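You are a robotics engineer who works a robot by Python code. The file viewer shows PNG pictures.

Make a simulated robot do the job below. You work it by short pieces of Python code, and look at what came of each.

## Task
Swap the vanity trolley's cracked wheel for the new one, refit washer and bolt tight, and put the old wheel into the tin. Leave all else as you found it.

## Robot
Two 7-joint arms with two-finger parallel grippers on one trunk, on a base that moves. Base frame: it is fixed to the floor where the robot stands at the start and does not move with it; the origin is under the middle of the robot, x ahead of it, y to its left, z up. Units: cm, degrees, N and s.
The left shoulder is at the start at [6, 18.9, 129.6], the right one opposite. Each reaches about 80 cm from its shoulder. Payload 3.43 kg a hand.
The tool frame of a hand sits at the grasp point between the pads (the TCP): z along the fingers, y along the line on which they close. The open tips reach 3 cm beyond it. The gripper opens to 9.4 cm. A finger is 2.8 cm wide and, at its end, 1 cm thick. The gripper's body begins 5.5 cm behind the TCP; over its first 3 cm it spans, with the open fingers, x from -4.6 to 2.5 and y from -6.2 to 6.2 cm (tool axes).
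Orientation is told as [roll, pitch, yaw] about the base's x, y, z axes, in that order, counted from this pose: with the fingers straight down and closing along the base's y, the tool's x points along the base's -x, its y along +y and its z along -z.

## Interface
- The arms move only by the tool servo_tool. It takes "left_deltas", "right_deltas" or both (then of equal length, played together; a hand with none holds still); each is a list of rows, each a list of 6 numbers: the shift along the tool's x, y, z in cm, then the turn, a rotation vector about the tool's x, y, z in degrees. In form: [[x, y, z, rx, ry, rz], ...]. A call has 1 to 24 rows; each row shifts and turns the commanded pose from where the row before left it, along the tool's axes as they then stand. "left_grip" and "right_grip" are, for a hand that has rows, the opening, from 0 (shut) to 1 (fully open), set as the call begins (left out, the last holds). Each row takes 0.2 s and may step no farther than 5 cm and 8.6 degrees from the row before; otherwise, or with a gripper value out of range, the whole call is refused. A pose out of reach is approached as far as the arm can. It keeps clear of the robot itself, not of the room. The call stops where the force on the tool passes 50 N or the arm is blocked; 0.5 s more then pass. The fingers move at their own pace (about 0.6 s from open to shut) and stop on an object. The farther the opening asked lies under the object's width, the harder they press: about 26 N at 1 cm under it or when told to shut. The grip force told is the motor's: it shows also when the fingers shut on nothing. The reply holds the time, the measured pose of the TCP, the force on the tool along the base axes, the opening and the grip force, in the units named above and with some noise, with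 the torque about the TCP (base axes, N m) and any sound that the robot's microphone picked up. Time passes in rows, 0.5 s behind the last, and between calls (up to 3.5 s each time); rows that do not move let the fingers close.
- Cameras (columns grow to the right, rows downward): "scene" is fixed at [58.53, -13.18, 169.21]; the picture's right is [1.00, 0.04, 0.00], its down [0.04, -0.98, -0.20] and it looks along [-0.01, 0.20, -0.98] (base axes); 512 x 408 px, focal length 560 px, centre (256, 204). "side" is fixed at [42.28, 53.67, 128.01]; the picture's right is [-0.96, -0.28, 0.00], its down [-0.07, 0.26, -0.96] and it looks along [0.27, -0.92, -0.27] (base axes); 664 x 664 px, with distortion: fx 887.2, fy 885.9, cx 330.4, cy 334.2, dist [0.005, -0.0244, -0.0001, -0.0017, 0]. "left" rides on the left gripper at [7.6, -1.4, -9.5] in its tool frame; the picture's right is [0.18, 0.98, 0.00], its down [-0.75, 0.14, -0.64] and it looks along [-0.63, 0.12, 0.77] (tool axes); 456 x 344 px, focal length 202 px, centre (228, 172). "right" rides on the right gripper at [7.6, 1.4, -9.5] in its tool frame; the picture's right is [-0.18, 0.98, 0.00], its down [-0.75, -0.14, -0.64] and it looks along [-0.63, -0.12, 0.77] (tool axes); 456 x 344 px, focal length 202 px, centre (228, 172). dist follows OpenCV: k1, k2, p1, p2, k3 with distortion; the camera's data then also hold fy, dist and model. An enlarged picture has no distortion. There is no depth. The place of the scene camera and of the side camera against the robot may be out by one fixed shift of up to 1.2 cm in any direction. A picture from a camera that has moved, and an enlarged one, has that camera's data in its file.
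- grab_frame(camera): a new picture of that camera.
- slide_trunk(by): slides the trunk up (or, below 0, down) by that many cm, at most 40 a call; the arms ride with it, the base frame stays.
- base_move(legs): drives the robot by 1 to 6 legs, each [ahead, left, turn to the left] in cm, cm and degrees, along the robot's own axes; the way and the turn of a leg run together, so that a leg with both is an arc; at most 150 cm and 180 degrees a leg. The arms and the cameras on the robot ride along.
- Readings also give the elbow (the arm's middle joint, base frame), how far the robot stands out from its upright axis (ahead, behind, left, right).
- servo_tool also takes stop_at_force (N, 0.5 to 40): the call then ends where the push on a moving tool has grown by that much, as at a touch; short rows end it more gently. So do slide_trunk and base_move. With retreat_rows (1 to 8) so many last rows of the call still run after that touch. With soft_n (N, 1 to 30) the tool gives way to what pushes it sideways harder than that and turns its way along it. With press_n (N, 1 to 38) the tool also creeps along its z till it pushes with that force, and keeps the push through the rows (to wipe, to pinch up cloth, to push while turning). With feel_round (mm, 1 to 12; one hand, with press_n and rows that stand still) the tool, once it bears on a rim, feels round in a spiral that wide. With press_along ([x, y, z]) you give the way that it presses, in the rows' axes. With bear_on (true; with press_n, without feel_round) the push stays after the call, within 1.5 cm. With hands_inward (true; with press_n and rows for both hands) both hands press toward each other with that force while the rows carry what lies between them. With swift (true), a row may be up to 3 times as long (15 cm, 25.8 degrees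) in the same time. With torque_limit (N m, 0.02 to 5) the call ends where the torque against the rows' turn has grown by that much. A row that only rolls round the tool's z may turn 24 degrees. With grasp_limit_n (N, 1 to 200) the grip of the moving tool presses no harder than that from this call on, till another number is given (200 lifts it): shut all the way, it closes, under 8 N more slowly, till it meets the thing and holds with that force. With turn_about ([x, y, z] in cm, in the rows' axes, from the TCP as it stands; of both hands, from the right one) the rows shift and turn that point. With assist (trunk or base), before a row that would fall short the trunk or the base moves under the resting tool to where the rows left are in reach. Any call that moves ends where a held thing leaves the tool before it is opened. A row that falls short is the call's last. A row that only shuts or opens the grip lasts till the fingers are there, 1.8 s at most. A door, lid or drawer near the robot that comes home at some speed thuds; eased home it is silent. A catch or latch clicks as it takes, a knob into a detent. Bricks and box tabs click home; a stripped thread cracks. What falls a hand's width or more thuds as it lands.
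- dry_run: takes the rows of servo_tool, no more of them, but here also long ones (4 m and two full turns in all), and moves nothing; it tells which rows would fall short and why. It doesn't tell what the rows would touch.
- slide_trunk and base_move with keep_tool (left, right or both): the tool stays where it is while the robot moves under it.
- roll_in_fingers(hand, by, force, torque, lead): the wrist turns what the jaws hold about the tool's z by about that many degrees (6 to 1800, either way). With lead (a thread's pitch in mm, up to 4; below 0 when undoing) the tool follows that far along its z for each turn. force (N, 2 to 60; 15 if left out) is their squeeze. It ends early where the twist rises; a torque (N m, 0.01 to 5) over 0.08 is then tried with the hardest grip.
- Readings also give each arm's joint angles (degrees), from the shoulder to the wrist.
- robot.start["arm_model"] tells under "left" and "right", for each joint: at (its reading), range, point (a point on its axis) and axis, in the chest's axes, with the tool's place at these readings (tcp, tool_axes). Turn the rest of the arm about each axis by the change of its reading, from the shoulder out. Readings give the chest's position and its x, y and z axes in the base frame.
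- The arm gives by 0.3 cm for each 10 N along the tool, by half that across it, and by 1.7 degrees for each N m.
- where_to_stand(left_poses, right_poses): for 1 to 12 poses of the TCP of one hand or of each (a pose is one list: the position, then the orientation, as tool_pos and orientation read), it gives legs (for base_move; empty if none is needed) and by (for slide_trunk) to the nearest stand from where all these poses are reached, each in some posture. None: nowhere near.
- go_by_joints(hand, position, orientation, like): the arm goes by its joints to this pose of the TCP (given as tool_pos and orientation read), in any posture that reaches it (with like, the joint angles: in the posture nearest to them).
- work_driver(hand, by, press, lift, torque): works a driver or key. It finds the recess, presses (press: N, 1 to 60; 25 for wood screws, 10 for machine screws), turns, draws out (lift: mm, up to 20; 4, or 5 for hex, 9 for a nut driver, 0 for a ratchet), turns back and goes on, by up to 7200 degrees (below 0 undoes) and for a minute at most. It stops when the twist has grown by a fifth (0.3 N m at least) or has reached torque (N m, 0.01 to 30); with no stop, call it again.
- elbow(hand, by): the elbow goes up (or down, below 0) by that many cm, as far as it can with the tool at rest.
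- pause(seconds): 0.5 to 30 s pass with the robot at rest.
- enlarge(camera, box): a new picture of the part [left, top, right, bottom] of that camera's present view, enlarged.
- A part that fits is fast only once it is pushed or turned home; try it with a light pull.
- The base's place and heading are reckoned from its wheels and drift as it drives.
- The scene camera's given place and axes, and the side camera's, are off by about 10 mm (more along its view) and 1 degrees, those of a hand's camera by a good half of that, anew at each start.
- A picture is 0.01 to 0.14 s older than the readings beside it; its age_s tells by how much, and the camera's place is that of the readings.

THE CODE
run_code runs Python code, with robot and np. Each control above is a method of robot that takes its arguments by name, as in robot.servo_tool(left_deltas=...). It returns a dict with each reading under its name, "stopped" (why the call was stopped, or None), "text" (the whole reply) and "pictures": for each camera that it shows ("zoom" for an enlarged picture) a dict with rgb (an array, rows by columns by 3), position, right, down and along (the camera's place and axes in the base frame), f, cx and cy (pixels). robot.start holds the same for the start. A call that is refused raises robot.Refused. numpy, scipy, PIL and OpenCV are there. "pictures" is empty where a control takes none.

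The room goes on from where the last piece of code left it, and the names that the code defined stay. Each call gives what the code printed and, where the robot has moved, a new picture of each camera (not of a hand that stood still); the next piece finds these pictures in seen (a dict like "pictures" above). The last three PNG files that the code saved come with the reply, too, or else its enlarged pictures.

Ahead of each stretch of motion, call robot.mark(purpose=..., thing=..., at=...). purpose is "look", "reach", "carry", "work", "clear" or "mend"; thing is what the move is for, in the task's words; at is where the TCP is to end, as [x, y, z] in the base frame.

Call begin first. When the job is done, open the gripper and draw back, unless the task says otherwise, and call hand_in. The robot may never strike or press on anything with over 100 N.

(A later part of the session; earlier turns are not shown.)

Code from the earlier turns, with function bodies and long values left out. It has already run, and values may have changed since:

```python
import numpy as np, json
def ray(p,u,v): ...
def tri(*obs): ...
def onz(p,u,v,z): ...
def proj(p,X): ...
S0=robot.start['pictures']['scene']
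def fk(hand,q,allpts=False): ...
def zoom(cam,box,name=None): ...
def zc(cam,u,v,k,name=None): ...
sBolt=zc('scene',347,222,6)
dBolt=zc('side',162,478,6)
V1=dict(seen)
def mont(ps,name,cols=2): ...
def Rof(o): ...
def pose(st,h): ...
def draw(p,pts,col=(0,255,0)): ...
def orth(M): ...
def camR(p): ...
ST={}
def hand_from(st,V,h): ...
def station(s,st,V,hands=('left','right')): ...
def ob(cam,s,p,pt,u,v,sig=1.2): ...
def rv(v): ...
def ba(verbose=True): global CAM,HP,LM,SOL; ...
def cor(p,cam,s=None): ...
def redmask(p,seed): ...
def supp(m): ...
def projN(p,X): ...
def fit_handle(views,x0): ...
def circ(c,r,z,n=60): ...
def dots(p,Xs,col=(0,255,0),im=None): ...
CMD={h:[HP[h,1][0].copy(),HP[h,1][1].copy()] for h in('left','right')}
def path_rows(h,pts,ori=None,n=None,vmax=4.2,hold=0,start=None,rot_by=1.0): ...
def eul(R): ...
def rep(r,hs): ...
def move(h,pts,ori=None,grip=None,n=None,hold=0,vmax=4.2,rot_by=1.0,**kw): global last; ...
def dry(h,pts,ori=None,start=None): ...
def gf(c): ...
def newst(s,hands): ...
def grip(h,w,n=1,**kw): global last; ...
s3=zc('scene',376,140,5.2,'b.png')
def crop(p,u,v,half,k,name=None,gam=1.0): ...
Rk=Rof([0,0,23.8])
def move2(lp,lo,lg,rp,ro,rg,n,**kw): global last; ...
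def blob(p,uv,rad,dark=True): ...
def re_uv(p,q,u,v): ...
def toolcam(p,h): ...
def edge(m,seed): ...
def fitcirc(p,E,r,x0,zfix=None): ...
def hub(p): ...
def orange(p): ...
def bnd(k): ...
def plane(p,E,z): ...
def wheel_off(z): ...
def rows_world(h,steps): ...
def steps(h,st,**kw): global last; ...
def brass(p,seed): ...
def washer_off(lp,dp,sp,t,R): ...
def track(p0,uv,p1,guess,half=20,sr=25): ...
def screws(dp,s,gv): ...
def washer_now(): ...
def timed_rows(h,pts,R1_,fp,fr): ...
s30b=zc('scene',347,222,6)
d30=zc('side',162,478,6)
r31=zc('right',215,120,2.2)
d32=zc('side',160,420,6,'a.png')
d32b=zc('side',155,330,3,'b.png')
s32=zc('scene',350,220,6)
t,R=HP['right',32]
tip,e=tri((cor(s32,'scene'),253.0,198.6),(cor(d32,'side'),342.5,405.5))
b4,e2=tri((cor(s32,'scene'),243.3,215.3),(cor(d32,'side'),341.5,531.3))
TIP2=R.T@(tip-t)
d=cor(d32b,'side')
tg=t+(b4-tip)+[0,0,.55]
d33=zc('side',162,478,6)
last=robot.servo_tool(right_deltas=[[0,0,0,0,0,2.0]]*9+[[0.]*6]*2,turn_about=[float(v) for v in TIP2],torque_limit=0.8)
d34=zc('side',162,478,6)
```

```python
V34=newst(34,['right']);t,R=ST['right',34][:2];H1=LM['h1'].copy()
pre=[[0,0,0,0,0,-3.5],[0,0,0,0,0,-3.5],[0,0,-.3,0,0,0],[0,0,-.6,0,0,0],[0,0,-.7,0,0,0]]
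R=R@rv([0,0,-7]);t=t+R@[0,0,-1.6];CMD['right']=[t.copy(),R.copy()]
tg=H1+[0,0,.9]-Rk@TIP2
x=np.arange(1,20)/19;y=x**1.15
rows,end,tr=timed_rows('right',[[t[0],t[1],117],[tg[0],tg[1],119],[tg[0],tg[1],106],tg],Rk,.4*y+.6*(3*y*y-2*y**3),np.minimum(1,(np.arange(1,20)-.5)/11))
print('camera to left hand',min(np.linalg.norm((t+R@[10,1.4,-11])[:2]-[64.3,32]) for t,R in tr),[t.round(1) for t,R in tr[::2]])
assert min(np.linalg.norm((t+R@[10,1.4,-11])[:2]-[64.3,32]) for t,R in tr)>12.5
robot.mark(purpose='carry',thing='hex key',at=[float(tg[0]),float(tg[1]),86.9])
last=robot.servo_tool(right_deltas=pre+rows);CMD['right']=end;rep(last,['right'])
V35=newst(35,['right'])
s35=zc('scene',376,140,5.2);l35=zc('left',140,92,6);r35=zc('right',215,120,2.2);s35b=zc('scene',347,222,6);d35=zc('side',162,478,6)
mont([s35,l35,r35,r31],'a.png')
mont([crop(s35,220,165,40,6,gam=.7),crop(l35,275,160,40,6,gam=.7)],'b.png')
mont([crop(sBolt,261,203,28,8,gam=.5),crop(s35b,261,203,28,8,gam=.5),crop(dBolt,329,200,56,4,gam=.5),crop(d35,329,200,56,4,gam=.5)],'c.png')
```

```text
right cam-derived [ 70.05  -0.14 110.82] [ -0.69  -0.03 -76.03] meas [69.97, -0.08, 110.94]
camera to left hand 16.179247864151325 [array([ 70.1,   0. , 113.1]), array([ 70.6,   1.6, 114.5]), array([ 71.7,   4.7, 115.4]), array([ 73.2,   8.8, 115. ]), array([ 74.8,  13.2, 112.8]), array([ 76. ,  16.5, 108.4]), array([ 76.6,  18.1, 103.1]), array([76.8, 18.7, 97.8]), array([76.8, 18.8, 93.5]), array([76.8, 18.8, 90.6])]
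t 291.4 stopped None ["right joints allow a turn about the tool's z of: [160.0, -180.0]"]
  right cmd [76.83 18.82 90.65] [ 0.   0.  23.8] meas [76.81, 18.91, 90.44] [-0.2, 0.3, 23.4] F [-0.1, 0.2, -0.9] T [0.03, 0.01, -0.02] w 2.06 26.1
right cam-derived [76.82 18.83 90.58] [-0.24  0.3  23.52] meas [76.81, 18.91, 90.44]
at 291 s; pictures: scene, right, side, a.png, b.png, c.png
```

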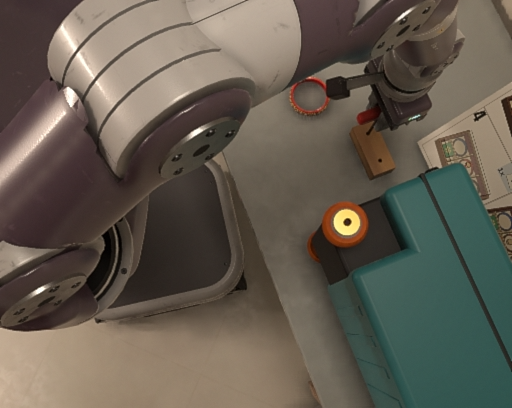

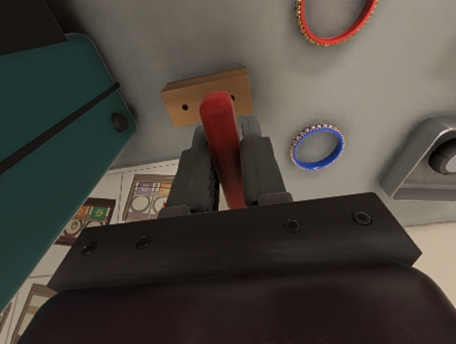

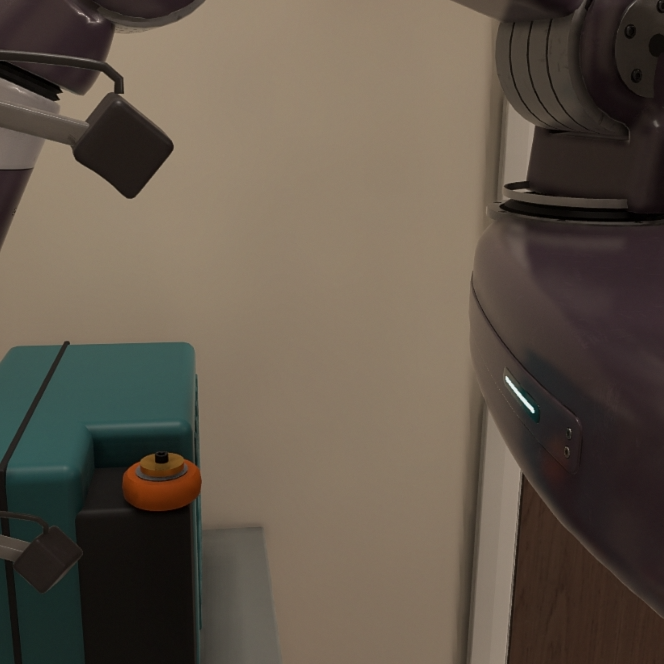

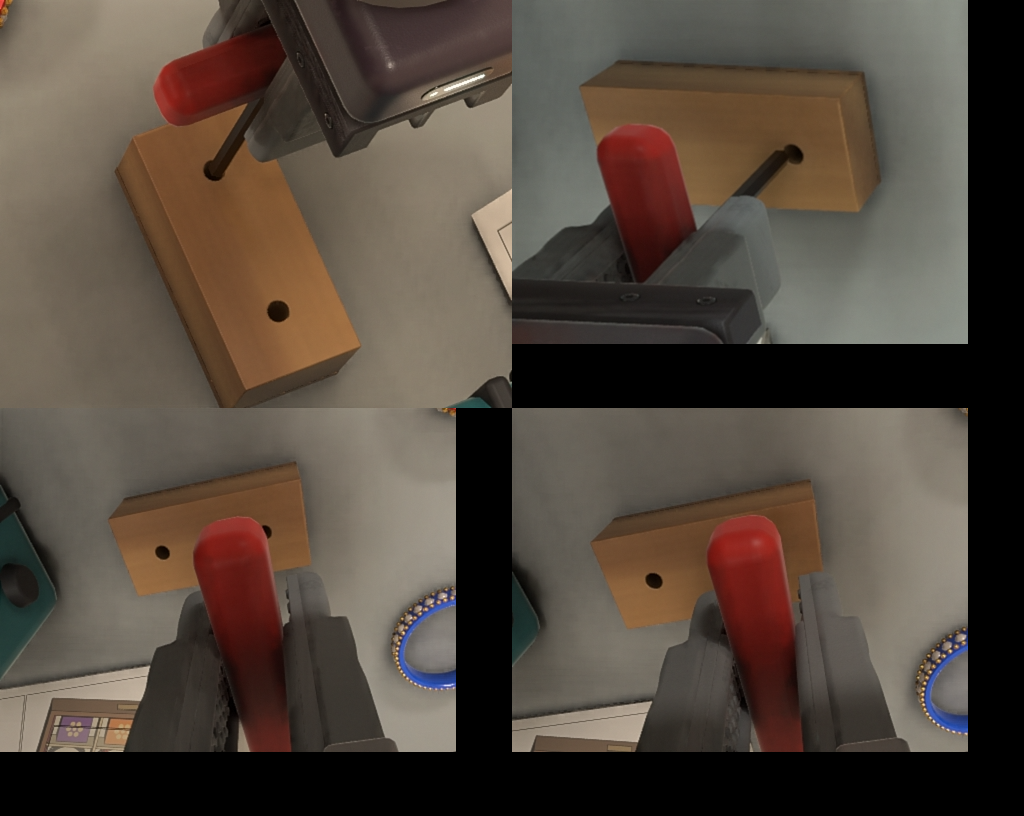

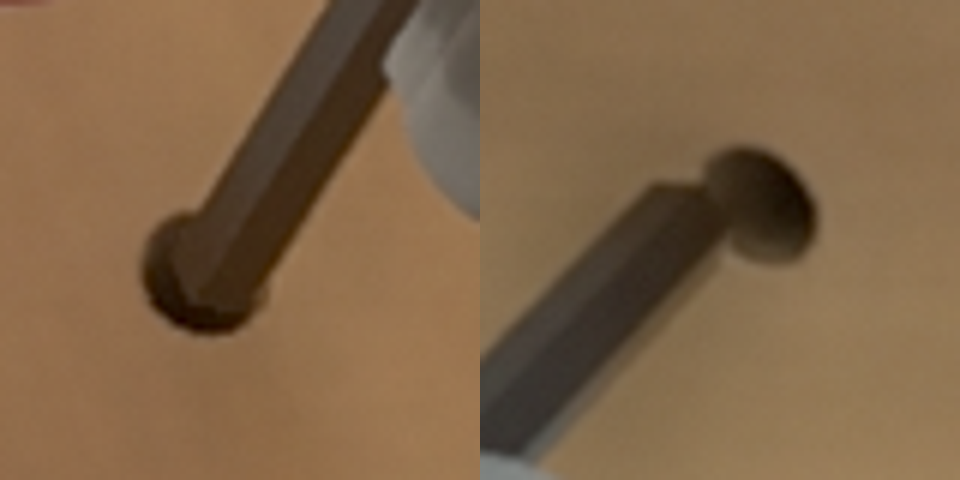

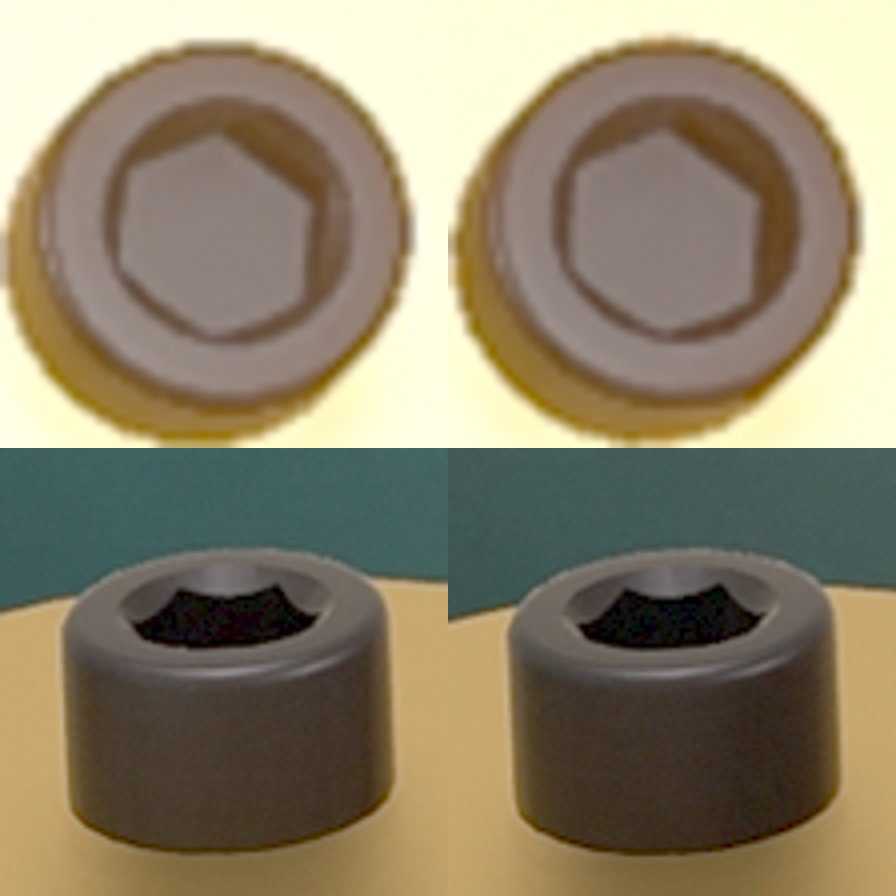

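```python
pl=cor(l35,'left',30);s=cor(s35,'scene')
tip,e=tri((s,217.2,168.8),(pl,269.2,156.7));h,e2=tri((s,214.2,170.3),(pl,281.7,154.2));o=tip-h;print(o,e,e2)
CMD['right']=[ST['right',35][0].copy(),ST['right',35][1].copy()]
assert np.linalg.norm(o[:2])<.4 and o[2]>.4
rest=o[2]+2.88-.9
r=steps('right',[[-o[0]*.7,-o[1]*.7,-.1],[-o[0]*.25,-o[1]*.25,-.15],[0,0,-.25],[0,0,-.4]]+[[0,0,-rest*f] for f in(.18,.18,.18,.18,.17,.11)],stop_at_force=4)
s36=zc('scene',376,140,5.2);r36=zc('right',215,120,2.2)
mont([s36,s3,r36,r31],'a.png')
```

```text
[-0.06 -0.23  0.77] [0.06 0.06] [0.07 0.07]
t 293.7 stopped None ["right joints allow a turn about the tool's z of: [150.0, -180.0]"]
  right cmd [76.87 19.09 86.86] [-0.2  0.3 23.5] meas [76.94, 19.14, 87.02] [-0.2, 0.8, 23.4] F [-1.7, -1.9, 0.1] T [-0.08, 0.16, 0.01] w 2.06 26.1
at 294 s; pictures: scene, right, side, a.png
```

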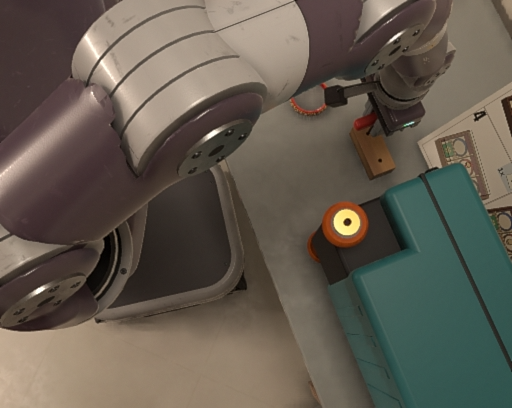

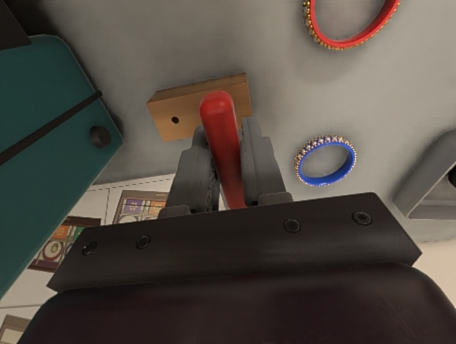

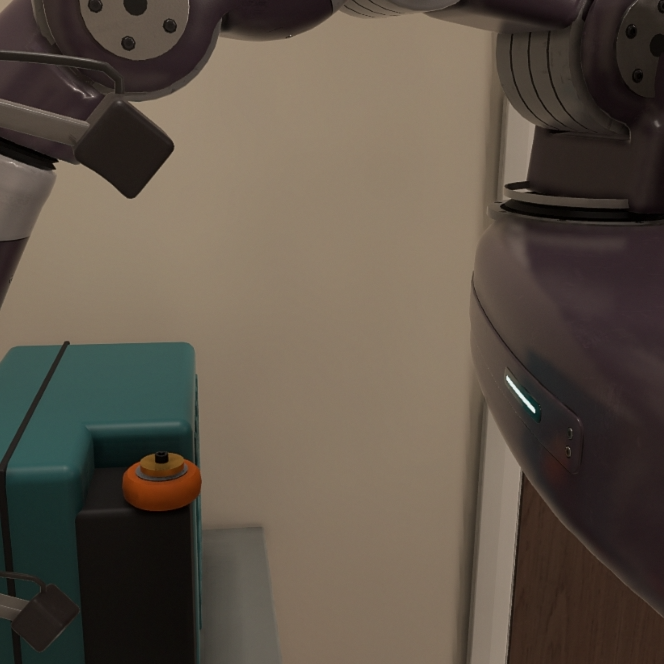

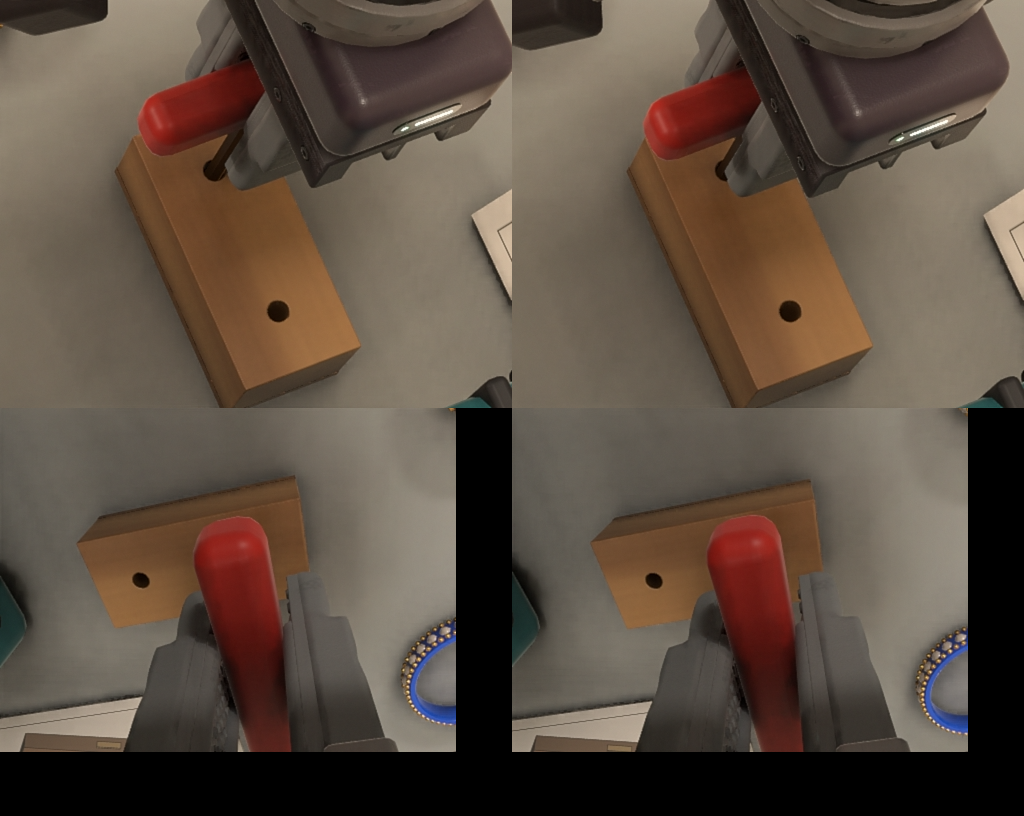

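```python
c=CMD['right'][0].copy()
robot.mark(purpose='clear',thing='hex key',at=[74,15,106])
grip('right',4.5)
move('right',[[c[0],c[1],95],[c[0],c[1],100],[74,15,106]],[0,0,23.5])
sE=gf('scene');mont([S0,sE],'a.png')
mont([zc('side',162,478,6),zc('right',415,150,4)],'b.png')
mont([gf('left'),V1['left']],'c.png')
```

```text
t 294.4 stopped None ["right joints allow a turn about the tool's z of: [150.0, -180.0]"]
  right cmd [76.87 19.09 86.86] [-0.2  0.3 23.5] meas [76.83, 19.2, 86.89] [0.0, 0.1, 23.4] F [0.0, -0.8, -0.4] T [0.01, 0.01, -0.03] w 4.45 0.0
t 296.5 stopped None ["right joints allow a turn about the tool's z of: [160.0, -180.0]"]
  right cmd [ 74.  15. 106.] [ 0.   0.  23.5] meas [73.92, 14.9, 106.0] [0.0, 0.0, 23.4] F [-0.8, -0.9, 0.2] T [0.01, 0.03, 0.0] w 4.45 0.1
at 296 s; pictures: scene, right, side, a.png, b.png, c.png
```

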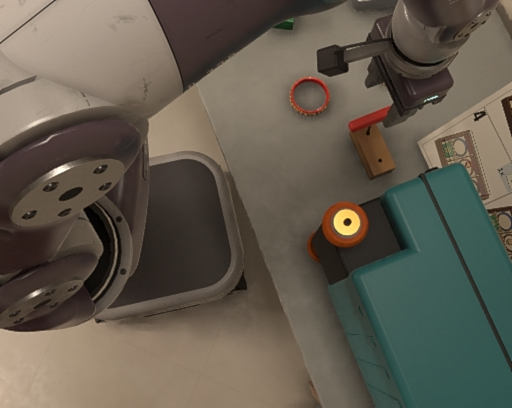

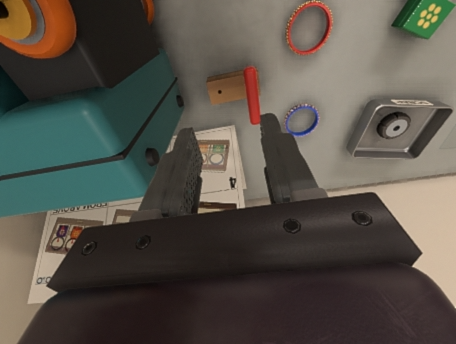

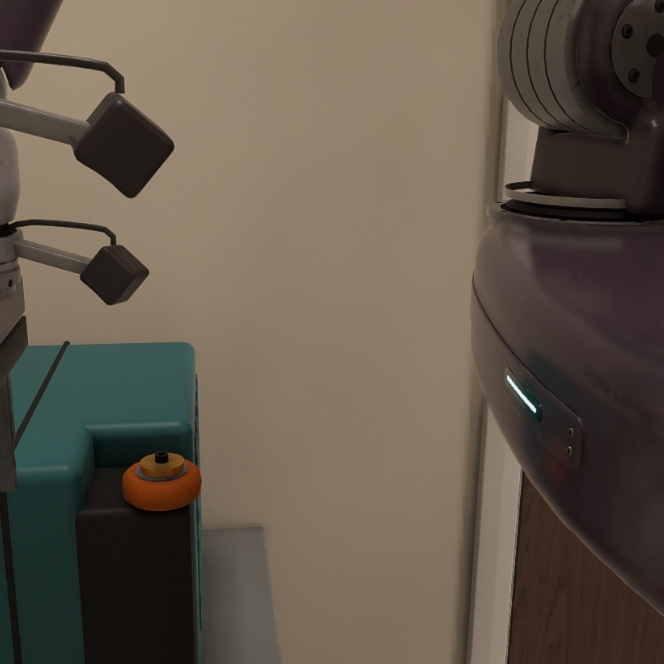

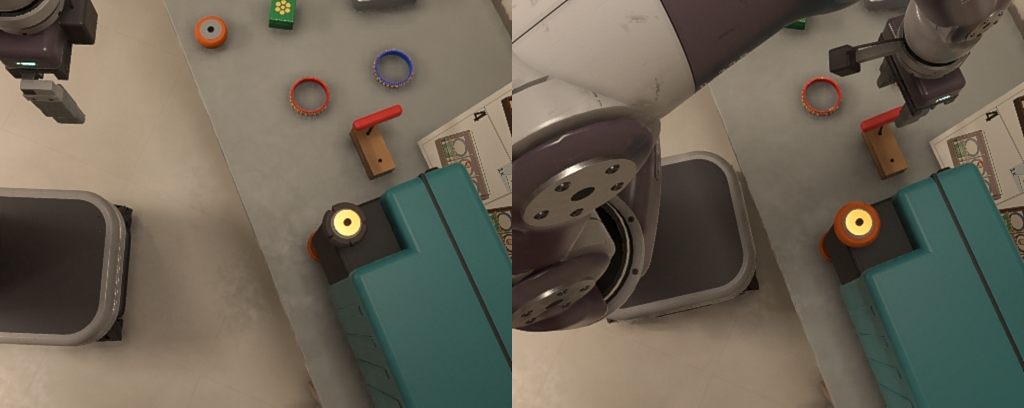

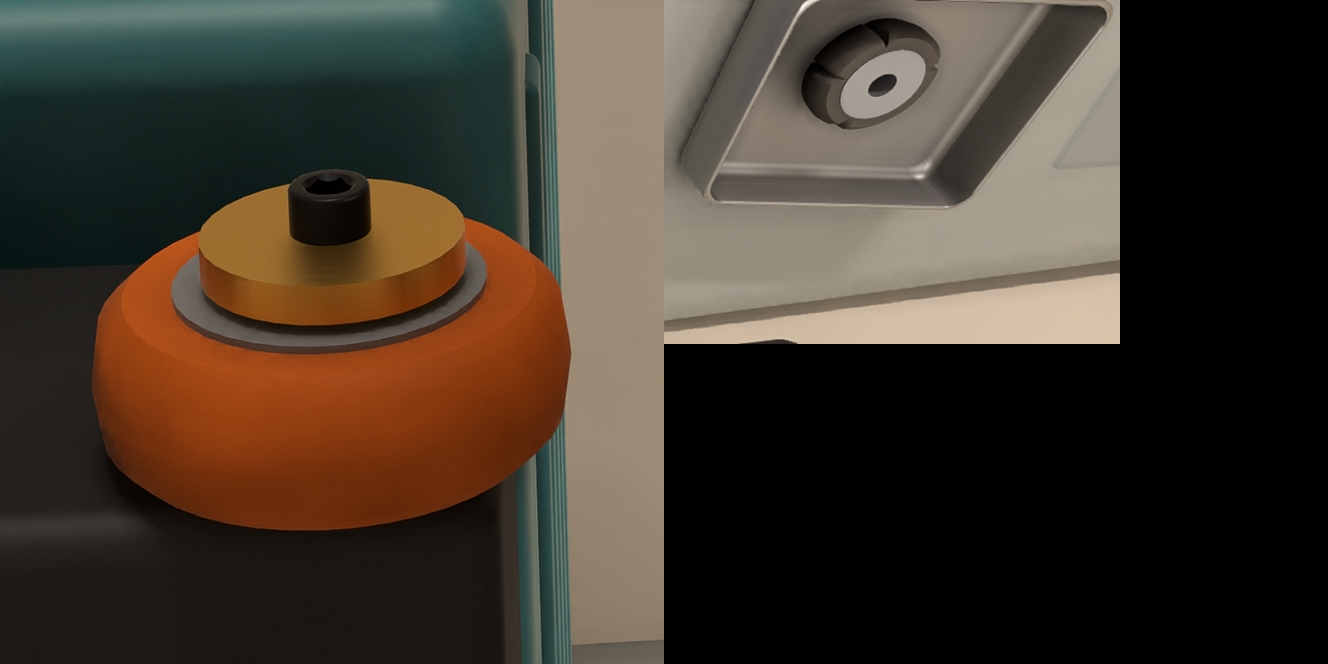

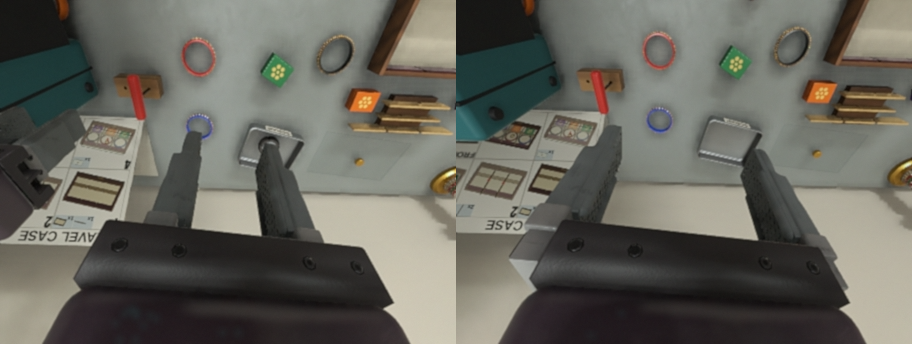

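Request:
hand_in()

```text
Handed in.
```

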